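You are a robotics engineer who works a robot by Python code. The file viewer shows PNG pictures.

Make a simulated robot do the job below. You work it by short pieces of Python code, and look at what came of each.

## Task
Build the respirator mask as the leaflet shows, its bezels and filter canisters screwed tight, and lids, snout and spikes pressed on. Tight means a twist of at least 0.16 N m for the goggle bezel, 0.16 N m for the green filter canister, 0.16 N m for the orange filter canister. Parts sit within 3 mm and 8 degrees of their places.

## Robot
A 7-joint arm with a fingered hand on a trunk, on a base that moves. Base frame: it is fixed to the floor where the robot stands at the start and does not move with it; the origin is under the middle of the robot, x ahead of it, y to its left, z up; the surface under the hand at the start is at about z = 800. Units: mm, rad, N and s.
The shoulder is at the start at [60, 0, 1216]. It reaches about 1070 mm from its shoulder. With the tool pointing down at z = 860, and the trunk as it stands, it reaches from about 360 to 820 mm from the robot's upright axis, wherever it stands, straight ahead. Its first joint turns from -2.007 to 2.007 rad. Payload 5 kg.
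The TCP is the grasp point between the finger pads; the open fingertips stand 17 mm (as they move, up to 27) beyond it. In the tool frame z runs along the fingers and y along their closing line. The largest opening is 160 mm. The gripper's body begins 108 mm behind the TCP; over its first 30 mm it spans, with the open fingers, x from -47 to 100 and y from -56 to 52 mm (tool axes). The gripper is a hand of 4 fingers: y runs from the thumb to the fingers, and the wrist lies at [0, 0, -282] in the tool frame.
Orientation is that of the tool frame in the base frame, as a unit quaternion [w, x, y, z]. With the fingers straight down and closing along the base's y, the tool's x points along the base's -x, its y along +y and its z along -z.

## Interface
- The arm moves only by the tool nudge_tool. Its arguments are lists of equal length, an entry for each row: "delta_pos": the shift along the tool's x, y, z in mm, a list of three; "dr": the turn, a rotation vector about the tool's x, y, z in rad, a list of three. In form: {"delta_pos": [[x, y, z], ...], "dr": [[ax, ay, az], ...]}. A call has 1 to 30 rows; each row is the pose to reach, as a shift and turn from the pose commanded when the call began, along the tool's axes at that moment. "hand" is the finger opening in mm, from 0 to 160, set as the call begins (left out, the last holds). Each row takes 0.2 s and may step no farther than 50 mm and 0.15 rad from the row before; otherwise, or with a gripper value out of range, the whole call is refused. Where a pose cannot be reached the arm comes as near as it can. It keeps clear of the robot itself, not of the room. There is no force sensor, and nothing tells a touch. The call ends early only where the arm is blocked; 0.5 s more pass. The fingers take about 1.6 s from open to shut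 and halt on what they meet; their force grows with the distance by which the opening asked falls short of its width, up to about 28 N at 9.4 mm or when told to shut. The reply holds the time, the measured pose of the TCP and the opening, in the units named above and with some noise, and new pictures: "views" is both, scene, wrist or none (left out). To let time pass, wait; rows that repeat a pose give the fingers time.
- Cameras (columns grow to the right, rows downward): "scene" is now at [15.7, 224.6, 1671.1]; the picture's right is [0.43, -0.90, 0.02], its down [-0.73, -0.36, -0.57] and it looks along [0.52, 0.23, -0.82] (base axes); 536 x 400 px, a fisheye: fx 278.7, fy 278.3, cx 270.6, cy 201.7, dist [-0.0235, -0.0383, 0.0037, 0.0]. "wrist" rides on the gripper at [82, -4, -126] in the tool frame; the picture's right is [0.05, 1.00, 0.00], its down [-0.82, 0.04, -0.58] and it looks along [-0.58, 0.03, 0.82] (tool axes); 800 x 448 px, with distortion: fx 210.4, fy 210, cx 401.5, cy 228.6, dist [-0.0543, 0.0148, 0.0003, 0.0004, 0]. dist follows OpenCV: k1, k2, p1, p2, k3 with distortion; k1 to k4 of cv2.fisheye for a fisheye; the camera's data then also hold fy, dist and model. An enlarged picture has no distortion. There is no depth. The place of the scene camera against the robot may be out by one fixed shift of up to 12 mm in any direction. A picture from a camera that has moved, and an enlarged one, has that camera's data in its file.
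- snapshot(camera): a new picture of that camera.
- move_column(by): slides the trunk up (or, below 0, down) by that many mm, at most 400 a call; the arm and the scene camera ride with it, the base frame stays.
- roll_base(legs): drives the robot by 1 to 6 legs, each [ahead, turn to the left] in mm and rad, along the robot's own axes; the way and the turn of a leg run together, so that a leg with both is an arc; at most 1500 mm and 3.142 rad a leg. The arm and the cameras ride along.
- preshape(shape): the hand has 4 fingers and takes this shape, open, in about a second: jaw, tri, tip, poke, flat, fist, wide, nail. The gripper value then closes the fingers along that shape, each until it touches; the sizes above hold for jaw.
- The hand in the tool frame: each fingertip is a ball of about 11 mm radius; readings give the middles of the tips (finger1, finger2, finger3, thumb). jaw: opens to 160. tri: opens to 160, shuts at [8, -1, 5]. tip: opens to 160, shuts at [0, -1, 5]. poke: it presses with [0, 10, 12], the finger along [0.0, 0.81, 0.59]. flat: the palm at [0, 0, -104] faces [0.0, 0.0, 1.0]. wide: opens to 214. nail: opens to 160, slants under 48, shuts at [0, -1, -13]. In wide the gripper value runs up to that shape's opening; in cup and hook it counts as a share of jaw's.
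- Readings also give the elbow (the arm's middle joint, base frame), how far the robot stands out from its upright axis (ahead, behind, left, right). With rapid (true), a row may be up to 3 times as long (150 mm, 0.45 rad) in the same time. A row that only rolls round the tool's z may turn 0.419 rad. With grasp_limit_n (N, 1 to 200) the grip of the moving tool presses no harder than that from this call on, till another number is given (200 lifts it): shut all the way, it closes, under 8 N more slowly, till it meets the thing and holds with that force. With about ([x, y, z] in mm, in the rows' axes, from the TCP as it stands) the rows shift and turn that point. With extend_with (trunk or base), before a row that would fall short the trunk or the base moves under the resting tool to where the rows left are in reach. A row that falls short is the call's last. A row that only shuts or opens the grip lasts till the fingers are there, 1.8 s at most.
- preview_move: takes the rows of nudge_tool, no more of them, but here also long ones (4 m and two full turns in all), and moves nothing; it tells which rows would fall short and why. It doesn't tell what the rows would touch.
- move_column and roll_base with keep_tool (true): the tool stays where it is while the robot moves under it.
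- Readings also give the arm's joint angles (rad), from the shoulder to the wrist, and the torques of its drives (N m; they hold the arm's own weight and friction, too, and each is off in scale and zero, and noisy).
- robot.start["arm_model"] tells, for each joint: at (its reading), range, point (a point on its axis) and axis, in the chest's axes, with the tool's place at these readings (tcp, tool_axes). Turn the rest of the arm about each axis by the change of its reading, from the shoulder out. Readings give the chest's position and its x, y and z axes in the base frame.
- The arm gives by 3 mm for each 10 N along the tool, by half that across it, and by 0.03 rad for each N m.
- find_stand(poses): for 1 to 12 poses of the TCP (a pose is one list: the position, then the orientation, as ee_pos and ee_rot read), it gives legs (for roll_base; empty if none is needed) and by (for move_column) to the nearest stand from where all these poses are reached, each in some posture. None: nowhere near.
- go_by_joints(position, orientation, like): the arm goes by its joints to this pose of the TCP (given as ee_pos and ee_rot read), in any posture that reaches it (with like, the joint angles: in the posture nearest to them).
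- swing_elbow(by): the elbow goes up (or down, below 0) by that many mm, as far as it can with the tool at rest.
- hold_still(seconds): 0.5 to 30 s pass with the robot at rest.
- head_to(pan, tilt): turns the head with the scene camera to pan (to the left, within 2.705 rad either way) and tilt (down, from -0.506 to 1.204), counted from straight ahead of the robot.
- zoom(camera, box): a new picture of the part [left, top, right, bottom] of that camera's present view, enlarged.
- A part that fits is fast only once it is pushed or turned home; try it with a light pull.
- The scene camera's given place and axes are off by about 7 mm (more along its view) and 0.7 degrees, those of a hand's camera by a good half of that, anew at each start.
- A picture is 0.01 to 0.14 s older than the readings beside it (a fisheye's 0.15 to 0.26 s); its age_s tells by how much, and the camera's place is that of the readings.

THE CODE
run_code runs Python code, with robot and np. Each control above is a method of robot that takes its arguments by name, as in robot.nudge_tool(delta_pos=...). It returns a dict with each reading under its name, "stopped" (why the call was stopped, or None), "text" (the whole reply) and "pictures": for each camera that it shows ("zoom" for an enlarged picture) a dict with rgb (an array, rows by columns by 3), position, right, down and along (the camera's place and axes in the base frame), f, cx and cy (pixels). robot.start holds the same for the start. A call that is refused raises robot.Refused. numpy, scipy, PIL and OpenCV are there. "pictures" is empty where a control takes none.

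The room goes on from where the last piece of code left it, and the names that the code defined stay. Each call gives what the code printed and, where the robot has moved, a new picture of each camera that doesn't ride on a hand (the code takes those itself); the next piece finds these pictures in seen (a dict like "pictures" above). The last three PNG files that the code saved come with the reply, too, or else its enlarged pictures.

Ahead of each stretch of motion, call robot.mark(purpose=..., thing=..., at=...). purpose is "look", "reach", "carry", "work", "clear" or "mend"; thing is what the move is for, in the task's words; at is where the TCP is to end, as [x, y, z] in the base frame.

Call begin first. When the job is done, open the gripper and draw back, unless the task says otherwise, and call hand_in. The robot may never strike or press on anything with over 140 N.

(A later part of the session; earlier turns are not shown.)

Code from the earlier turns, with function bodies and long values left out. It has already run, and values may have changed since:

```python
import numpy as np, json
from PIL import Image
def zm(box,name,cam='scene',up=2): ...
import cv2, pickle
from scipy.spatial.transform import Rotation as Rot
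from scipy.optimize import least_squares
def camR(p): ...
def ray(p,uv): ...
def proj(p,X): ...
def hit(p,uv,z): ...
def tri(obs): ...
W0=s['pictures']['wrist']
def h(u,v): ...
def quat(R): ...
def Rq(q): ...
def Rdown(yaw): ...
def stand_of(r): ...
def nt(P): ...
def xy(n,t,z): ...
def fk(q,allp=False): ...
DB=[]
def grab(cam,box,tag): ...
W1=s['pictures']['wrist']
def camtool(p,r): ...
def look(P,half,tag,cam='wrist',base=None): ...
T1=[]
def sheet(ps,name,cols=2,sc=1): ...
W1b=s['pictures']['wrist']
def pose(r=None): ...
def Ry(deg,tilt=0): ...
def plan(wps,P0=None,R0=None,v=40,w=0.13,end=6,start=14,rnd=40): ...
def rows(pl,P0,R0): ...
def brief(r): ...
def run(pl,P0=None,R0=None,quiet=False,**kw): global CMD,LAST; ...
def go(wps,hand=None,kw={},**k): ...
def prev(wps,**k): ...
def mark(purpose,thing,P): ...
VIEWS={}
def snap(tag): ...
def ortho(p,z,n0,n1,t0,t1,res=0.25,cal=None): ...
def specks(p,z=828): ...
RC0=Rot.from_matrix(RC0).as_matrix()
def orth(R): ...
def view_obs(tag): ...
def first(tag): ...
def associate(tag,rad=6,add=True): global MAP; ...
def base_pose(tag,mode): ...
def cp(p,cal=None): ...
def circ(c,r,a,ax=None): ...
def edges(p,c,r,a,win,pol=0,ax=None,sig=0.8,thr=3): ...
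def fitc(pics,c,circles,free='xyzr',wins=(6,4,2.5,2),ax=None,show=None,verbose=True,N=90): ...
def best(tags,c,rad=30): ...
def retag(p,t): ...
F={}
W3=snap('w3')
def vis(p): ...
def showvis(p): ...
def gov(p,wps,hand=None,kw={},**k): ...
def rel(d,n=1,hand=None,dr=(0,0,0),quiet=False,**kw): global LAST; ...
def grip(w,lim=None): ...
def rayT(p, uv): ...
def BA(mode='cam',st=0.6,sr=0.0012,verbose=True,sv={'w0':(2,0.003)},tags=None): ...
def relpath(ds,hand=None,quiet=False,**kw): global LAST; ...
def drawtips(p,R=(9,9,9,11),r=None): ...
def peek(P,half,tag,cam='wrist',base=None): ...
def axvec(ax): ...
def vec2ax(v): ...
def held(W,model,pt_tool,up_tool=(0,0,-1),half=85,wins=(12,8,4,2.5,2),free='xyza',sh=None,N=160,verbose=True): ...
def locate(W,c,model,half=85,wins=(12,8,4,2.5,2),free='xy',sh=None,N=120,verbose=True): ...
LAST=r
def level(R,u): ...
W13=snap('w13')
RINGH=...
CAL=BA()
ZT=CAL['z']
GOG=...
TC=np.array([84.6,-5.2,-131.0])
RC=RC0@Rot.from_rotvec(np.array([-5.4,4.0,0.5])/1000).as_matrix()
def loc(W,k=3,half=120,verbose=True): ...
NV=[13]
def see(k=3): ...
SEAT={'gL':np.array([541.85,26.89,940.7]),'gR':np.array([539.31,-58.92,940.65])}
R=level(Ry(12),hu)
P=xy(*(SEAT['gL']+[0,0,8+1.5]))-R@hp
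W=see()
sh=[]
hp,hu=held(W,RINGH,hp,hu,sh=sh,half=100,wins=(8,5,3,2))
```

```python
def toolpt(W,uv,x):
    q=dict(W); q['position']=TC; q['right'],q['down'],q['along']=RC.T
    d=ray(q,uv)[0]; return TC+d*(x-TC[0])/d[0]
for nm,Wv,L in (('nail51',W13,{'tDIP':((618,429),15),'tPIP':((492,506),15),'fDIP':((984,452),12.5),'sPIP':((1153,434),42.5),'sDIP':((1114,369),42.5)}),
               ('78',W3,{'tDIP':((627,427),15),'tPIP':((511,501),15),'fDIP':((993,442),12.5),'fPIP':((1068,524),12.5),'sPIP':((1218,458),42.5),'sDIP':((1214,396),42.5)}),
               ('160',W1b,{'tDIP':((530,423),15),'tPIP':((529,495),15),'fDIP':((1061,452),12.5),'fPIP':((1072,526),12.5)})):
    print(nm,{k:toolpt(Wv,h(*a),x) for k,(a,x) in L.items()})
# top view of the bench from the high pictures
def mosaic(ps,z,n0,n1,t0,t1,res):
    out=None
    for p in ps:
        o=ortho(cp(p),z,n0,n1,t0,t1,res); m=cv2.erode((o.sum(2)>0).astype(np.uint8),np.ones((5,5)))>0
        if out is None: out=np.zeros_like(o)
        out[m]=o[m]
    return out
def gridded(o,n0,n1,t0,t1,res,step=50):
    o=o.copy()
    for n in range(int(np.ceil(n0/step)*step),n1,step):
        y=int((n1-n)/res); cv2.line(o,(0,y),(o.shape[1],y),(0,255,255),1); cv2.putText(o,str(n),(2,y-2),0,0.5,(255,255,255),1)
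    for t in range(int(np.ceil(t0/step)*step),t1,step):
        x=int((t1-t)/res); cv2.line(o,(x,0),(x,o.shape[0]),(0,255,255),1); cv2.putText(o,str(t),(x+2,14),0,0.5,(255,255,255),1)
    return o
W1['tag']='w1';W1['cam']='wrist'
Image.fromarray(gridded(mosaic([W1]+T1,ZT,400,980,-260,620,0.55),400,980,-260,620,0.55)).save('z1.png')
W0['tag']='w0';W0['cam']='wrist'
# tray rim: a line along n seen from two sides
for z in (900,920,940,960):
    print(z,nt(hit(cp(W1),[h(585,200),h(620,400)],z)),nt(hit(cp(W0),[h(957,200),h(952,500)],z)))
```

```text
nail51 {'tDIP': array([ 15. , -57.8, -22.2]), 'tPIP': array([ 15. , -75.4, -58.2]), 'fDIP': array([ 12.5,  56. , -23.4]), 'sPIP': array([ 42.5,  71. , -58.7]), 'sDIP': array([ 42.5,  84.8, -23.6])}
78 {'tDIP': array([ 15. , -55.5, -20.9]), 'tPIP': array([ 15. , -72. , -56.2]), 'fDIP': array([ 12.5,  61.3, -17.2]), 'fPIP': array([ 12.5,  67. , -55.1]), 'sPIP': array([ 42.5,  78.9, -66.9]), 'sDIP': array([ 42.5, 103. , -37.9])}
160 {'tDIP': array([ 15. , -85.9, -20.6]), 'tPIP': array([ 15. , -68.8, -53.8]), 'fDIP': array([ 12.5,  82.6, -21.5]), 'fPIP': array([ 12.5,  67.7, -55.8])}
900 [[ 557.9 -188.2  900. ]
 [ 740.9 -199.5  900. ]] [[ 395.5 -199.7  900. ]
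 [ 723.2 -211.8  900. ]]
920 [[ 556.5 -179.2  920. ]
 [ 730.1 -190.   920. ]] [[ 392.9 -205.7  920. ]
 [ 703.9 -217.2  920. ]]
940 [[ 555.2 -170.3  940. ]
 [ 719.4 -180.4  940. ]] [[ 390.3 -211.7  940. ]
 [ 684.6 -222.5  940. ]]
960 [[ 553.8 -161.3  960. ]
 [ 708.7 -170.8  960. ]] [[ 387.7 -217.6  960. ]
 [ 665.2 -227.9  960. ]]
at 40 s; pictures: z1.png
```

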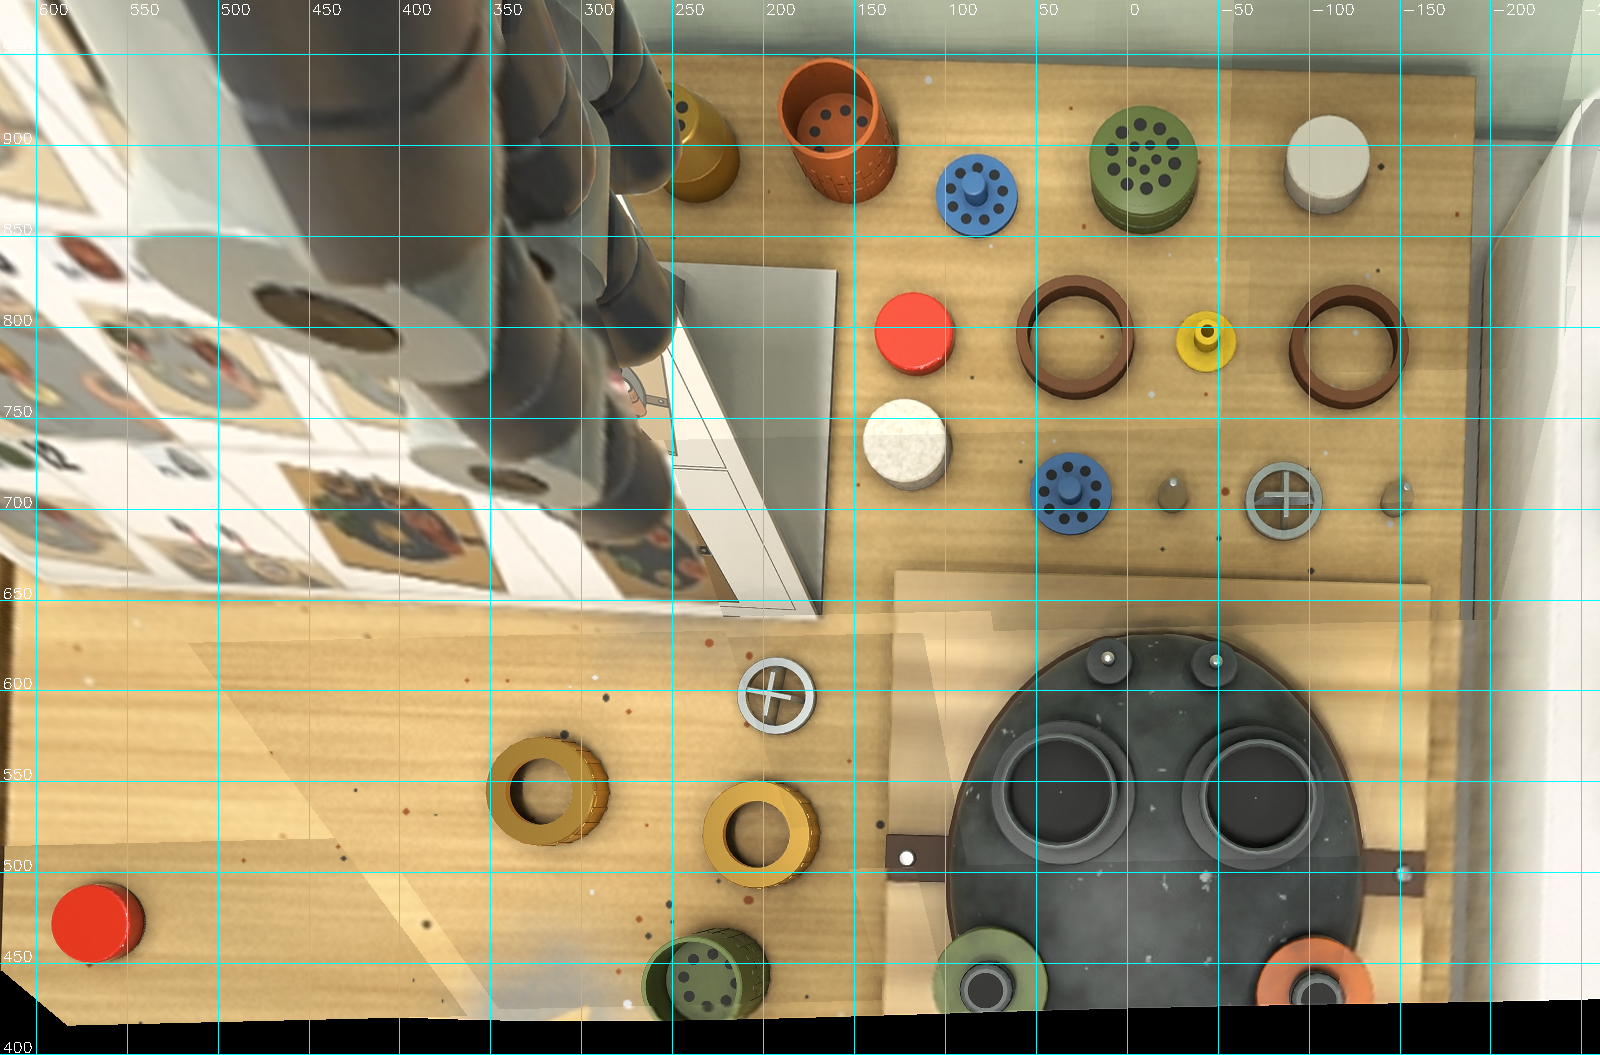

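```python
def CYL(r,H,**k): return [dict(r=r,dz=0,arc='far',w=85),dict(r=r,dz=0,arc='near',w=85,thr=2),dict(r=r,dz=-H,arc='near',w=70,fz=True)]
sh=[]
G={'red1':((794,117),21,6,['w1','w2','s0']),'white1':((885,-107),22.5,11,['w1','s0']),'white2':((731,118),22.5,11,['w1','w2','s0']),'glid':((886,-8),29.5,18,['w1','w2','s0']),
   'bez2':((521,199),30,13,['w1','w0','s0']),'bez1':((544,315),30,13,['w1','w0','s0'])}
FIT={}
for k,(c,r_,H,tags) in G.items():
    c=[c[0],c[1],ZT+H]; print(k,end=' '); s1=[]; FIT[k]=fitc(best(tags,c,r_),c,CYL(r_,H),wins=(9,6,4,2.5,2),show=s1); print('    height',round(FIT[k][0][2]-ZT,2)); sh+=s1[:2]
sheet(sh,'z1.png',4,sc=0.8)
```

```text
red1 centre [793.93, 115.8, 845.73] r,dz [(21.07, 0.0), (21.13, 0.0), (21.06, -0.07)]  n 297 inl 0.93 mad 0.17
    height 7.15
white1 centre [883.37, -107.56, 851.67] r,dz [(22.05, 0.0), (22.27, 0.0), (23.23, -9.27)]  n 230 inl 0.93 mad 0.12
    height 13.09
white2 centre [732.2, 118.96, 851.25] r,dz [(22.09, 0.0), (22.24, 0.0), (21.75, -13.9)]  n 345 inl 0.96 mad 0.16
    height 12.67
glid centre [879.95, -8.8, 854.37] r,dz [(28.79, 0.0), (28.77, 0.0), (28.86, -15.57)]  n 356 inl 0.97 mad 0.11
    height 15.78
bez2 centre [521.68, 198.13, 851.36] r,dz [(28.79, 0.0), (28.23, 0.0), (29.18, -12.26)]  n 308 inl 0.77 mad 0.29
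    height 12.77
bez1 centre [544.77, 313.79, 851.35] r,dz [(29.0, 0.0), (28.79, 0.0), (29.21, -12.12)]  n 324 inl 0.79 mad 0.35
    height 12.77
at 40 s; pictures: z1.png
```

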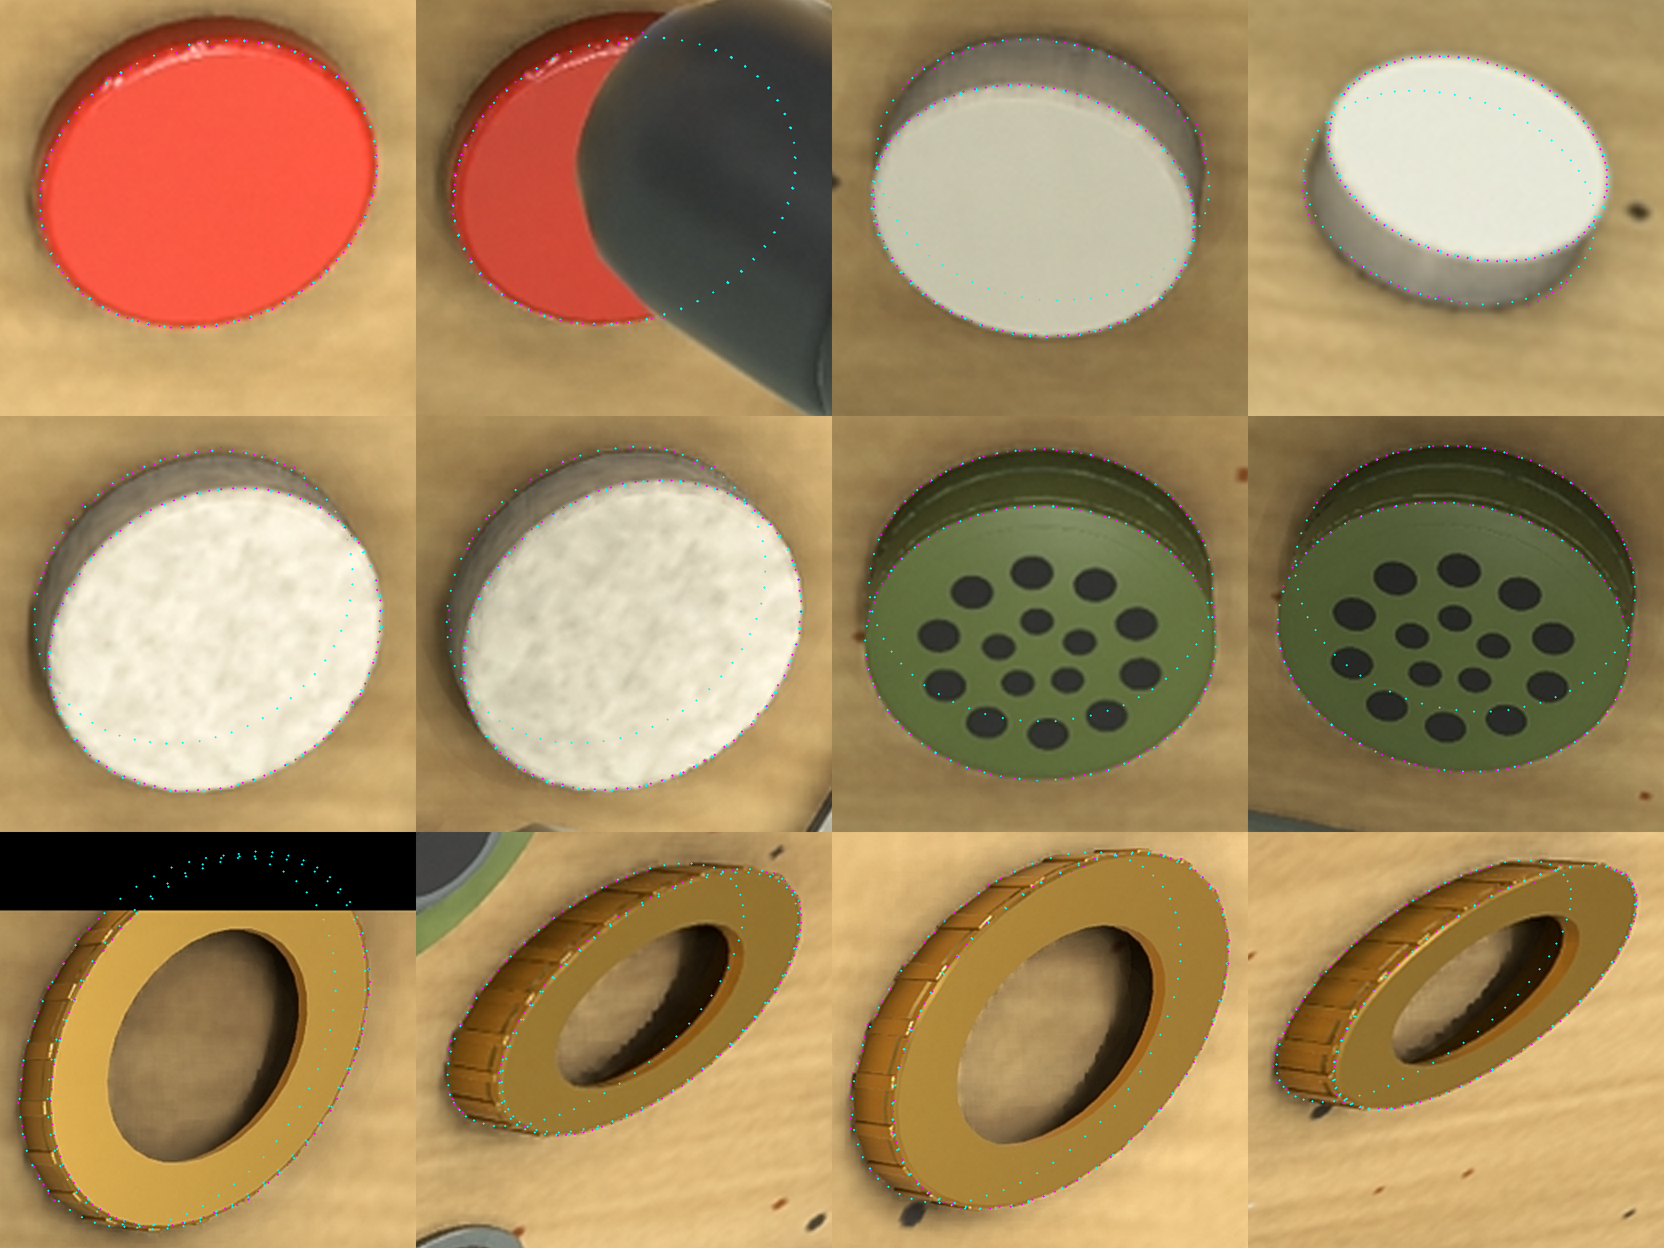

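```python
# obstacles as upright cylinders: n,t,r,top
OB={'ring2':[787.6,-120.3,32,ZT+8],'red1':[794,115.8,21.2,ZT+7.5],'red2':[472,563,21.2,ZT+7.5],'white1':[883.4,-107.6,22.3,ZT+13],'white2':[755,112,22.3,ZT+13],
 'glid':[880,-8.8,29,ZT+18],'olid':[905,372,29,ZT+18],'bez2':[521.7,198.1,29.3,ZT+13],'bez1':[544.8,313.8,29.3,ZT+13],'valve':[792,-43,16.5,ZT+2],'valveh':[792,-43,6.5,ZT+11],
 'blue1':[871,83,22.5,ZT+3],'blue1h':[871,83,7,ZT+12],'blue2':[708,31,22.5,ZT+3],'blue2h':[708,31,7,ZT+12],'sp1':[706,-25,8.5,ZT+26],'sp2':[704,-148,8.5,ZT+26],
 'gr1':[704,-86,21.2,ZT+10],'gr2':[596,192,21.2,ZT+10],'gcan':[444,222,26,ZT+35],'ocan':[892,153,26,ZT+35],'snout':[893,235,24,ZT+32],
 'gL':[541.85,26.9,25,940.7],'gR':[539.3,-58.9,25,940.7],'gLb':[541.85,26.9,32.5,927.3],'gRb':[539.3,-58.9,32.5,919.3],
 'gboss':[452,61.5,26,914],'oboss':[447.7,-88,26,914],'gnip':[452,61.5,11,921.5],'onip':[447.7,-88,11,921.5],'sboss':[414.5,-12.4,25,916],'sseat':[414.5,-12.4,19,930],
 'pL':[604.6,7.3,10.5,902],'pR':[603,-39,10.5,902],'pLp':[604.6,7.3,2.5,911.5],'pRp':[603,-39,2.5,911.5]}
def hand_spheres(mode,w,curl=0.):
    f=np.clip((72-w)/24,0,1) if mode=='nail' else 0.
    tt=np.array([0,-w/2-12.5,4-16.6*f]); ft=np.array([0,w/2+10.3,6-18*f])
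    if mode=='nail':
        tD=np.array([0,np.interp(w,[0,48,78,160],[-36,-58,-55.5,-86]),-21.5]); fD=np.array([0,np.interp(w,[0,48,78,160],[33,56,61.3,82.6]),np.interp(w,[0,48,78,160],[-20,-23.4,-17.2,-21.5])])
    else:
        tD=np.array([0,np.interp(w,[0,78,160],[-22,-55.5,-86]),-21]); fD=np.array([0,np.interp(w,[0,78,160],[25,61.3,82.6]),np.interp(w,[0,78,160],[-15,-17.2,-21.5])])
    tP=np.array([0,np.interp(w,[0,50,160],[-60,-75,-69]),-56]); fP=np.array([0,np.interp(w,[0,50,160],[56,68,68]),-55])
    S=[]
    def chain(nm,pts,rs):
        for i in range(len(pts)-1):
            for u in np.linspace(0,1,4): S.append((nm,pts[i]*(1-u)+pts[i+1]*u,rs[i]*(1-u)+rs[i+1]*u))
        d=pts[0]-pts[1]; d/=np.linalg.norm(d); b=np.array([0,d[2],-d[1]])*np.sign(pts[2][1]); S.append((nm+'nail',pts[0]+(rs[0]-1.5)*(d+b),2.))
    chain('thumb',[tt,tD,tP,np.array([0,-38,-100.])],[12.3,15.5,17.5,18])
    chain('finger',[ft,fD,fP,np.array([0,38,-100.])],[10.5,13.5,15,15])
    for x in (30,-30):
        if mode=='jaw': chain('side',[ft+[x,0,0],fD+[x,0,0],fP+[x,0,0],np.array([x,38,-100.])],[10.5,13.5,15,15])
        else:
            l=lambda a,b: np.array([x,*(np.array(a)*(1-curl)+np.array(b)*curl)])
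            chain('spare',[l((124.5,-15),(95,4.3)),l((103,-38),(85,-23.6)),l((79,-67),(71,-58.7)),np.array([x,38,-100.])],[10.5,13.5,15,15])
    for x in (-25,25):
        for y in (-30,0,30):
            for z in (-122,-145): S.append(('palm',np.array([x,y,z],float),27))
    for z in (-175,-200,-230,-260,-290): S.append(('wrist',np.array([0,0,z],float),46))
    S.append(('cam',np.array([88,-4,-132.]),20)); S.append(('cam',np.array([60,-4,-132.]),12)); S.append(('box',np.array([-48,0,-170.]),20))
    return S
LEAF=np.array([[641,168,ZT],[800,163,1092],[813,585,1092]])
def clear(P,R,mode,w,curl=0.,skip=(),top=3):
    out={}
    for nm,c,r in hand_spheres(mode,w,curl):
        X=nt(P+R@c); D={}
        for k,(n,t,rr,zt) in OB.items():
            if k in skip: continue
            a=np.hypot(X[0]-n,X[1]-t)-rr; b=X[2]-zt; D[k]=(np.hypot(max(a,0),max(b,0)) if max(a,b)>0 else max(a,b))-r
        a=np.hypot(max(X[0]-(662+0.03*X[1]),0),max(X[1]-132,-166-X[1],0)); D['board']=np.hypot(a,max(X[2]-852,0))-r
        e=np.array([(X[0]-504)/125,(X[1]+15)/108,(X[2]-852)/68]); e[2]=max(e[2],0); k_=np.linalg.norm(e); D['dome']=(k_-1)*k_/np.linalg.norm(e/[125,108,68])-r
        D['wall']=950+0.03*X[1]-X[0]-r
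        D['tray']=np.hypot(max(X[1]+(200+0.04*(X[0]-560)),0),max(X[2]-885,0))-r
        u=LEAF[1]-LEAF[0];v=LEAF[2]-LEAF[1]; s=np.clip((X-LEAF[0])@u/(u@u),0,1); tt=np.clip((X-LEAF[0])@v/(v@v),0,1); D['leaflet']=np.linalg.norm(X-LEAF[0]-s*u-tt*v)-r-3
        D['foot']=np.linalg.norm([max(X[0]-832,641-X[0],0),max(162-X[1],0),max(X[2]-ZT-3,0)])-r
        if nm.startswith(('spare','side','palm','cam')): D['table']=X[2]-ZT-r
        for k,d in D.items():
            if k not in skip: kk=(nm,k); out[kk]=min(out.get(kk,1e9),d)
    return [(a+'/'+b,round(float(d),1)) for (a,b),d in sorted(out.items(),key=lambda x:x[1])[:top]]
for y in (-10,0,10,20):
    print(y,clear(xy(787.6,-120.3,ZT+9.5),Ry(y),'nail',60,0,skip=('ring2',)),clear(xy(787.6,-120.3,ZT+18),Ry(y),'nail',52,0.7,skip=('ring2',)))
mark('clear','goggle ring',xy(542,28,975))
grip(60,200)
mark('reach','second goggle ring',xy(787.6,-120.3,ZT+10))
P0,R0=vis(W); R=Ry(0); P=xy(787.6,-120.3,ZT+30)-R@np.array([0,-0.8,0])
gov(W,[(P0+[0,0,45],None),(xy(740,-100,960),R),(P,R)],v=45,start=10,end=6)
W=see(); sh=[]
ring2=locate(W,[787.6,-120.3,ZT+8],RINGH,half=100,wins=(8,5,3,2),sh=sh)
sheet([peek(pose()[0]+[0,0,-15],110,W['tag'],base=W),W],'z1.png',1,sc=2)
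```

```text
-10 [('spare/glid', 3.7), ('thumb/tray', 5.2), ('finger/valveh', 10.6)] [('spare/glid', 7.7), ('spare/table', 9.0), ('thumb/tray', 9.0)]
0 [('thumb/tray', 4.7), ('finger/valveh', 10.0), ('finger/valve', 10.7)] [('thumb/tray', 8.6), ('spare/table', 9.0), ('sparenail/table', 13.6)]
10 [('thumb/tray', 6.1), ('finger/valve', 12.6), ('finger/valveh', 13.1)] [('spare/table', 9.0), ('thumb/tray', 9.8), ('spare/valve', 12.2)]
20 [('spare/sp1', -3.3), ('thumb/tray', 9.5), ('sparenail/sp1', 13.8)] [('spare/sp1', 0.6), ('sparenail/sp1', 3.7), ('spare/table', 9.0)]
t 41.3 ntz [541.4  28.5 937. ] yaw 11.8 zax [  11.  -36. -999.] grip 59.7 tips [[30.0, 123.5, -13.9], [-0.2, 40.6, -1.9], [-29.6, 121.3, -12.0], [0.2, -41.6, -5.7]] 
   q [0.637, 0.419, 0.237, 2.283, -0.429, 0.51, -2.084] tau [-1.34, -21.43, 2.09, -5.42, -0.15, -0.03, -0.05] trunk [-825.0, 165.0] stopped None
t 44.3 ntz [ 787.8 -119.1  868.5] yaw 0.3 zax [    1.     4. -1000.] grip 59.7 tips [[30.2, 124.1, -15.1], [-0.2, 40.6, -1.9], [-29.9, 124.9, -14.6], [0.2, -41.6, -5.7]] 
   q [0.571, 1.086, 0.182, 1.164, -0.483, 1.063, -2.255] tau [-1.15, -38.04, 3.49, -8.67, 0.05, 0.04, -0.02] trunk [-825.0, 165.0] stopped None
loc 12 specks, good 12 shift [ 0.1  0.4 -1.4] [ 1.6 -0.4  0.9] sd [0.11, 0.04, 0.07]
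vis ntz [ 788.6 -117.8  868.5] yaw 0.4 zax [    1.     5. -1000.]
centre [786.59, -120.24, 846.58] r,dz [(32.0, 0.0), (25.4, 0.0), (31.9, -7.8), (25.7, -8.2), (32.0, 0.0)]  n 196 inl 0.72 mad 0.44
at 44 s; pictures: scene, z1.png
```

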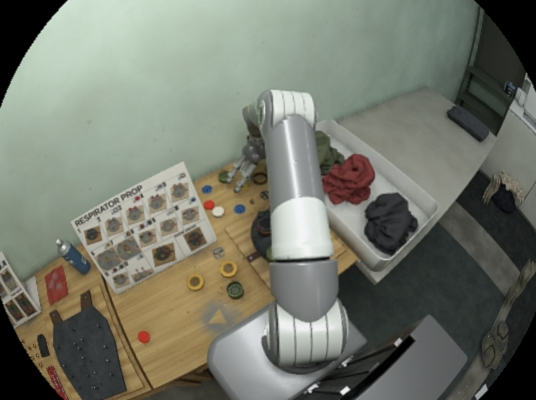

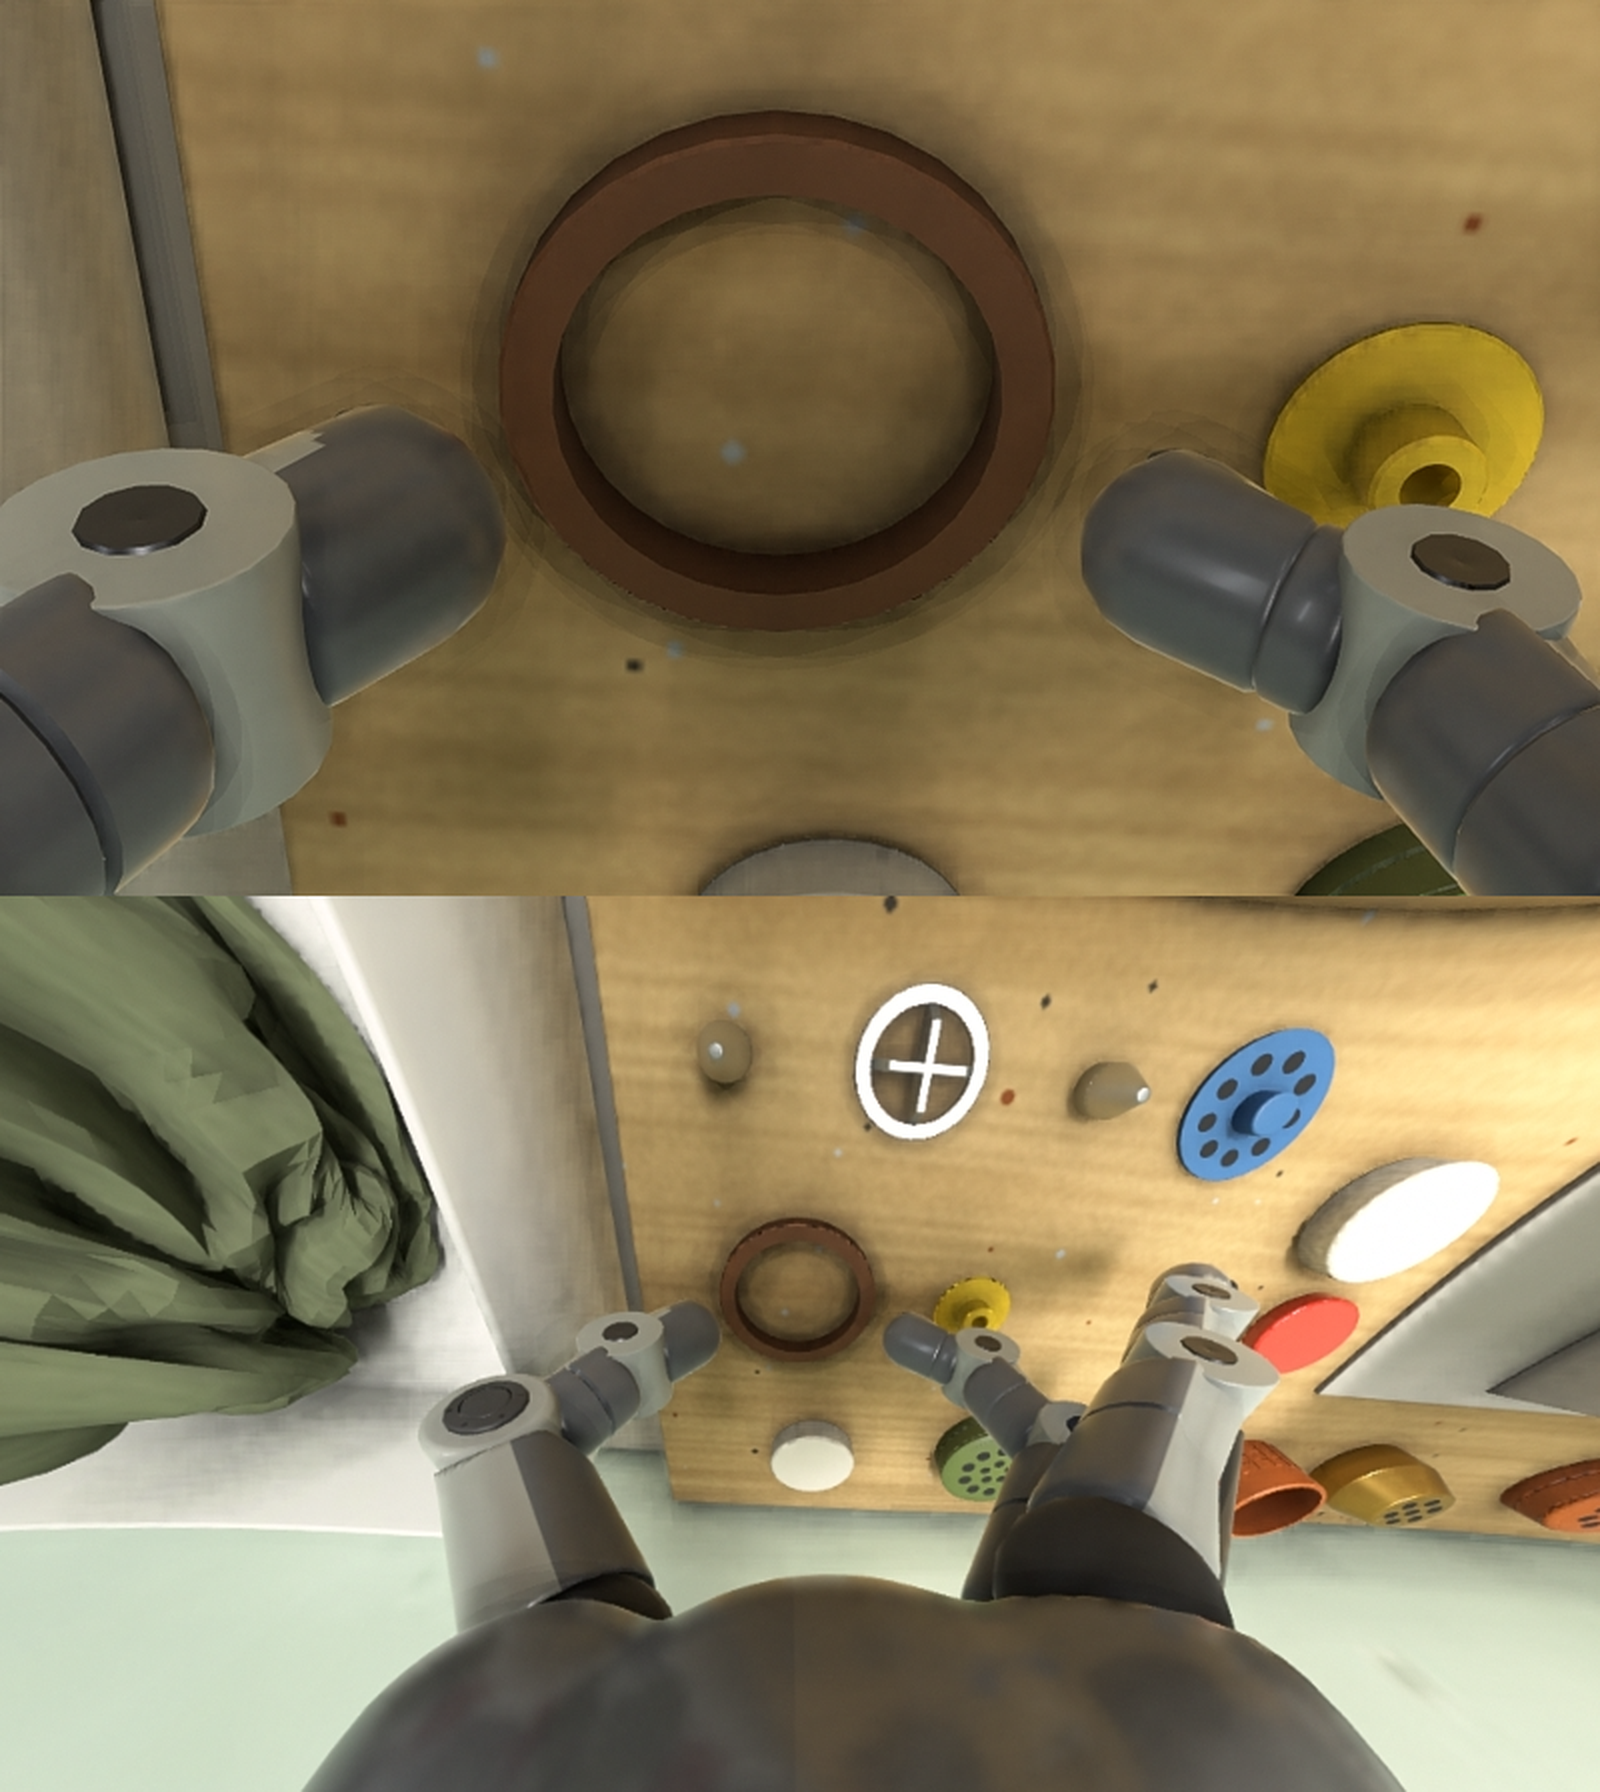

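```python
tagA=W['tag']
TA=[look(xy(*c),half,tagA,base=W) for c,half in [((890,200,850),100),((900,372,845),70),((755,112,845),100),((704,-86,840),100),((706,-25,845),80),((704,-148,845),80),((708,31,842),100),((883,-107,845),70)]]
R=Ry(0); P=xy(ring2[0],ring2[1],ZT+8.7)-R@np.array([0,-0.8,0]); print(nt(P))
gov(W,[(P,R)],v=7,start=4,end=2)
grip(0,6)
mark('carry','second goggle ring',xy(539,-59,937))
relpath([(0,0,3),(0,0,9),(0,0,16),(0,0,21)])
W=see(); sh=[]
hp,hu=held(W,RINGH,[0.5,-1.5,2],sh=sh,half=100,wins=(20,12,8,5,3,2))
sheet([peek(pose()[0]+[0,0,-5],100,W['tag'],base=W)]+sh,'z1.png',2); sheet(TA,'z2.png',2)
```

```text
[ 786.6 -119.4  847.3]
t 45.8 ntz [ 787.1 -121.3  850.2] yaw -0.1 zax [    3.     4. -1000.] grip 60.0 tips [[30.2, 124.1, -15.1], [-0.3, 41.3, -2.1], [-29.9, 124.9, -14.6], [0.2, -41.6, -5.7]] 
   q [0.574, 1.115, 0.178, 1.161, -0.478, 1.028, -2.238] tau [-0.68, -34.67, 2.07, -6.92, -0.28, 0.13, -0.02] trunk [-825.0, 165.0] stopped None
t 46.5 ntz [ 786.7 -121.2  850.1] yaw -0.2 zax [    5.     5. -1000.] grip 58.7 tips [[30.5, 122.1, -13.5], [0.1, 39.6, -3.2], [-30.7, 121.6, -11.4], [-0.7, -37.3, -8.3]] 
   q [0.576, 1.115, 0.18, 1.161, -0.476, 1.03, -2.238] tau [-0.85, -34.38, 2.12, -7.28, -0.34, -0.14, -0.03] trunk [-825.0, 165.0] stopped None
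t 47.8 ntz [ 787.5 -122.1  869.6] yaw -0.2 zax [    6.     3. -1000.] grip 56.7 tips [[30.4, 97.0, 3.8], [-0.8, 36.2, -5.2], [-30.4, 97.9, 3.0], [-0.5, -39.2, -7.8]] 
   q [0.576, 1.082, 0.18, 1.168, -0.482, 1.056, -2.246] tau [-1.26, -36.86, 3.23, -9.04, -0.14, 0.16, -0.09] trunk [-825.0, 165.0] stopped None
loc 10 specks, good 10 shift [-0.8 -0.6 -0.3] [ 0.7  0.1 -0. ] sd [0.17, 0.05, 0.1]
vis ntz [ 787.5 -121.1  869.3] yaw -0.1 zax [    5.     1. -1000.]
centre [787.28, -125.23, 865.3] r,dz [(32.0, 0.0), (25.4, 0.0), (31.9, -7.8), (25.7, -8.2), (32.0, 0.0)] tilt deg [ 0.9 -5.8] n 259 inl 0.93 mad 0.20
   in tool [0.26, -4.15, 3.97] up [-0.021, -0.101, -0.995]
at 48 s; pictures: scene, z1.png, z2.png
```

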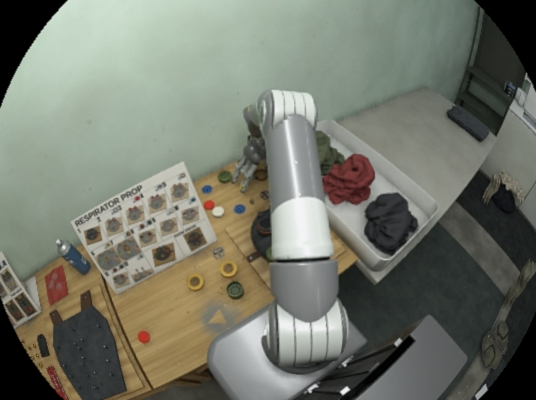

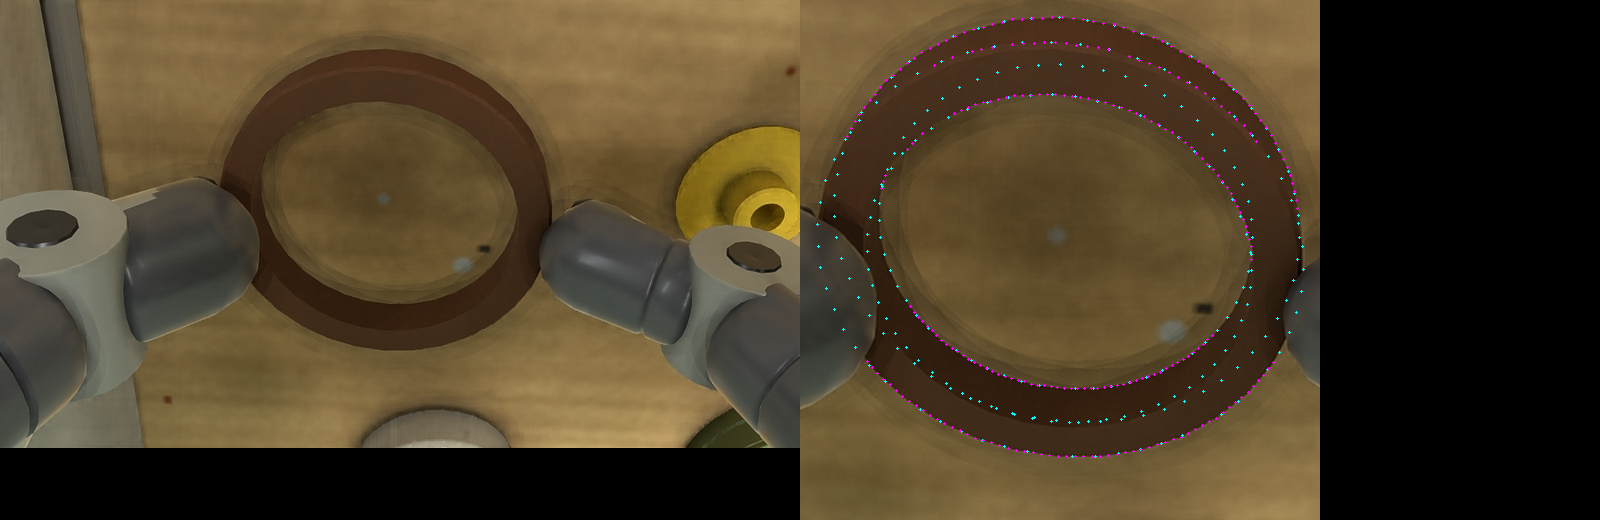

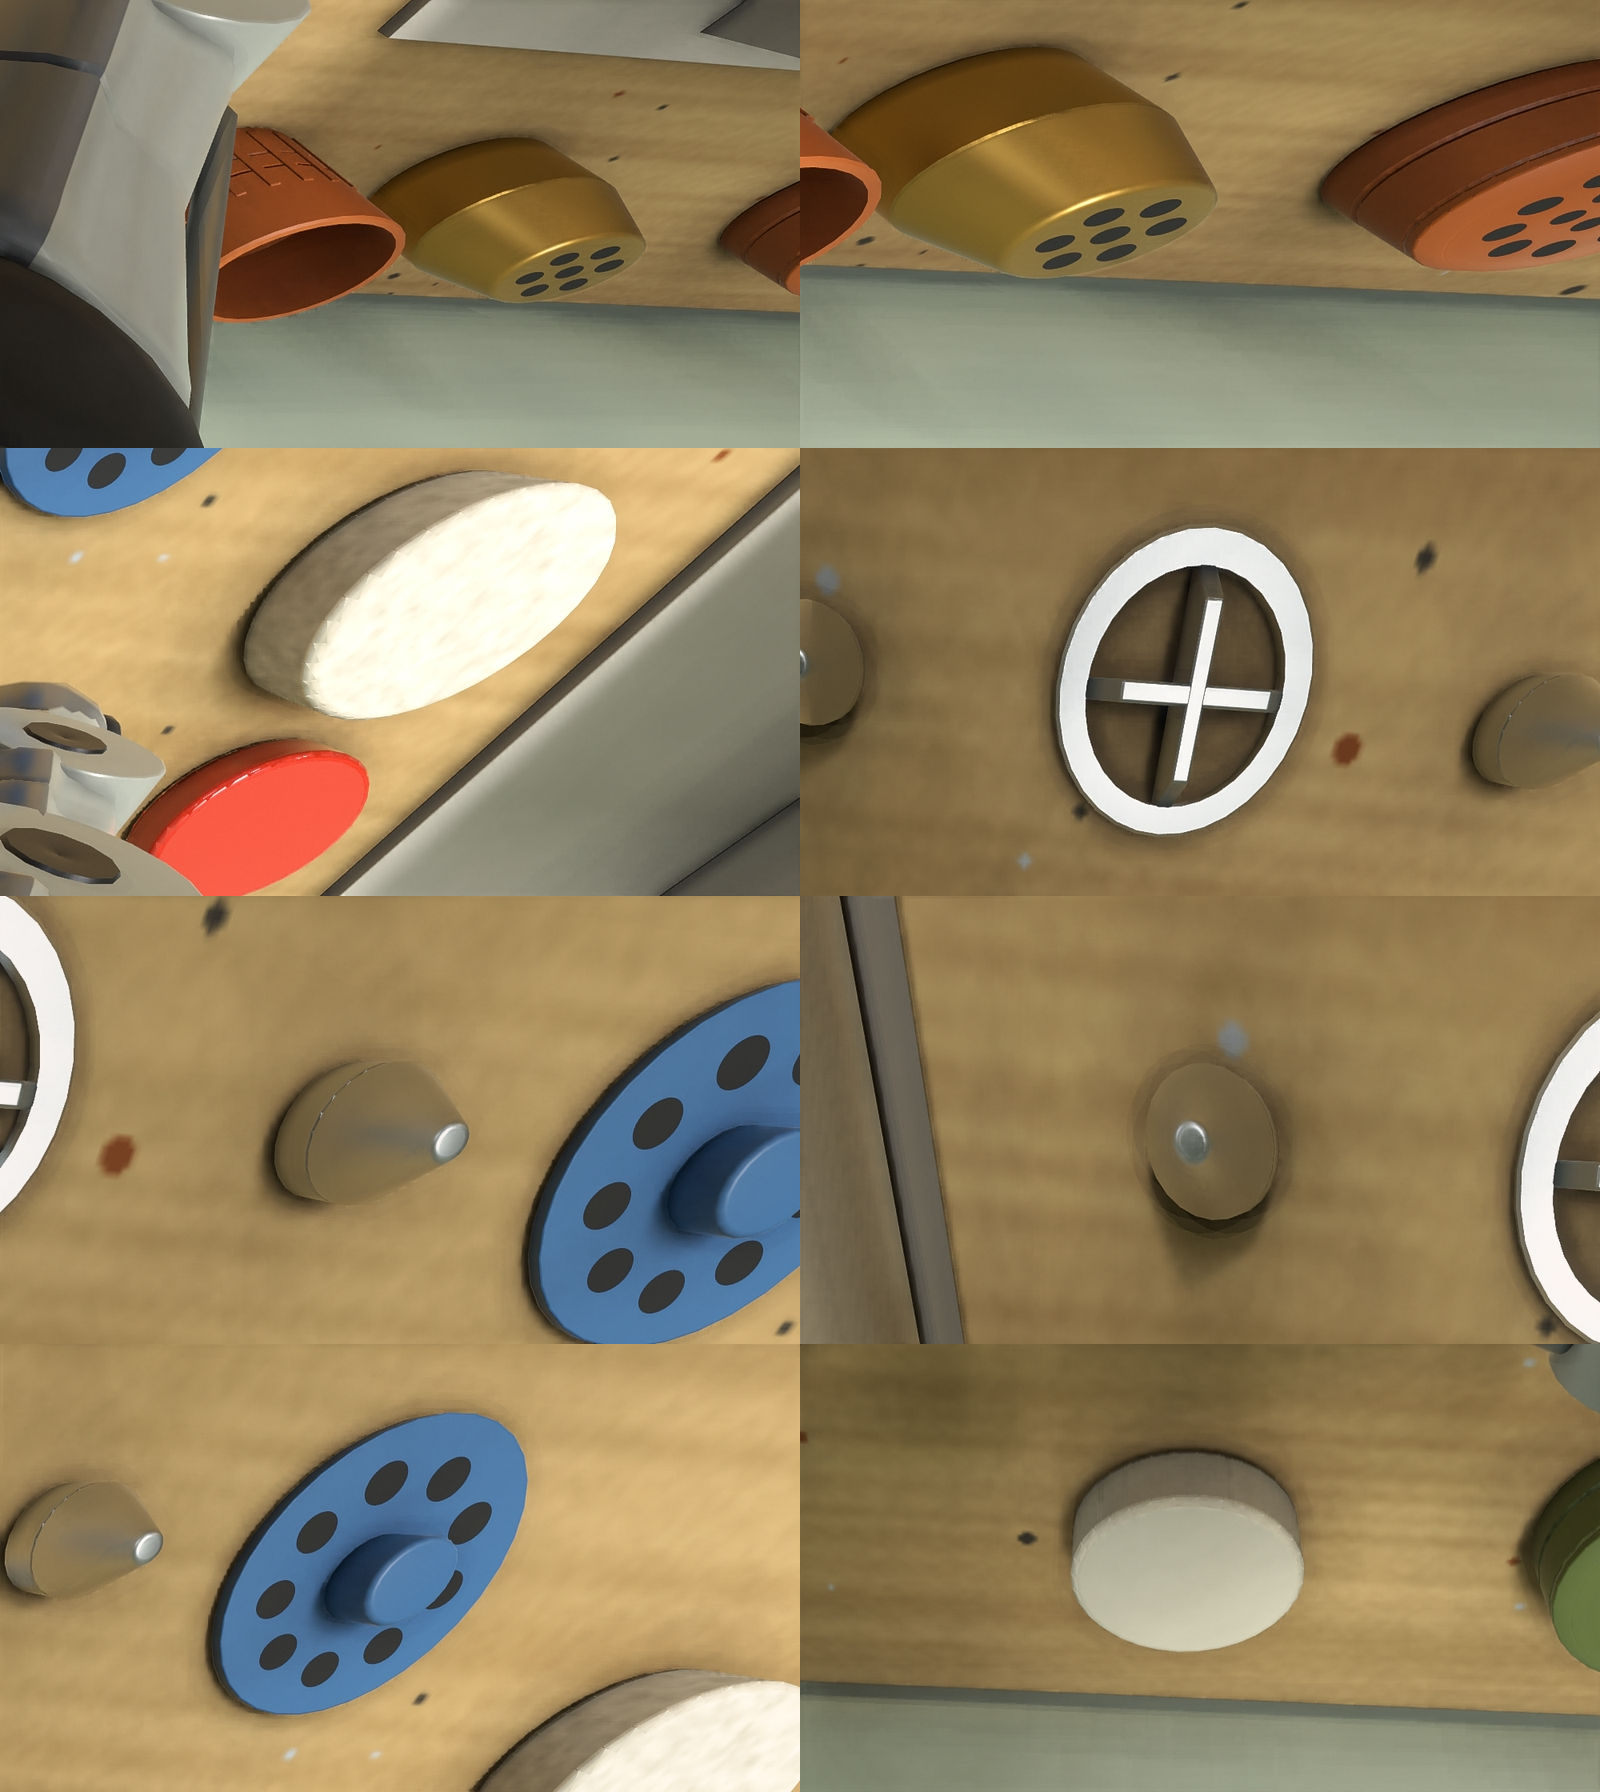

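```python
relpath([(0,0,3),(0,1,8),(0,2,14),(0,3,18)])
W=see(0); sh=[]
hp,hu=held(W,RINGH,hp,hu,sh=sh,half=100,wins=(12,8,5,3,2))
P,R=vis(W)
sheet([drawtips(peek(P+R@[0,-36,3],67,W['tag'],base=W),R=(10.5,10.5,10.5,12.3)),drawtips(peek(P+R@[0,30,3],67,W['tag'],base=W),R=(10.5,10.5,10.5,12.3))],'z1.png',1,sc=2)
```

```text
t 49.1 ntz [ 786.7 -117.4  887.2] yaw -0.2 zax [    6.     3. -1000.] grip 55.8 tips [[29.8, 95.4, 3.8], [-0.3, 36.2, -6.4], [-30.4, 95.1, 2.7], [-0.5, -39.2, -7.8]] 
   q [0.574, 1.047, 0.183, 1.192, -0.483, 1.072, -2.248] tau [-1.28, -37.68, 3.37, -8.78, 0.01, -0.05, 0.0] trunk [-825.0, 165.0] stopped None
vis ntz [ 786.  -116.7  886.3] yaw -0.1 zax [    4.     1. -1000.]
centre [785.8, -121.0, 882.76] r,dz [(32.0, 0.0), (25.4, 0.0), (31.9, -7.8), (25.7, -8.2), (32.0, 0.0)] tilt deg [ 0.7 -6.9] n 246 inl 0.88 mad 0.20
   in tool [0.24, -4.29, 3.51] up [-0.018, -0.119, -0.993]
at 49 s; pictures: scene, z1.png
```

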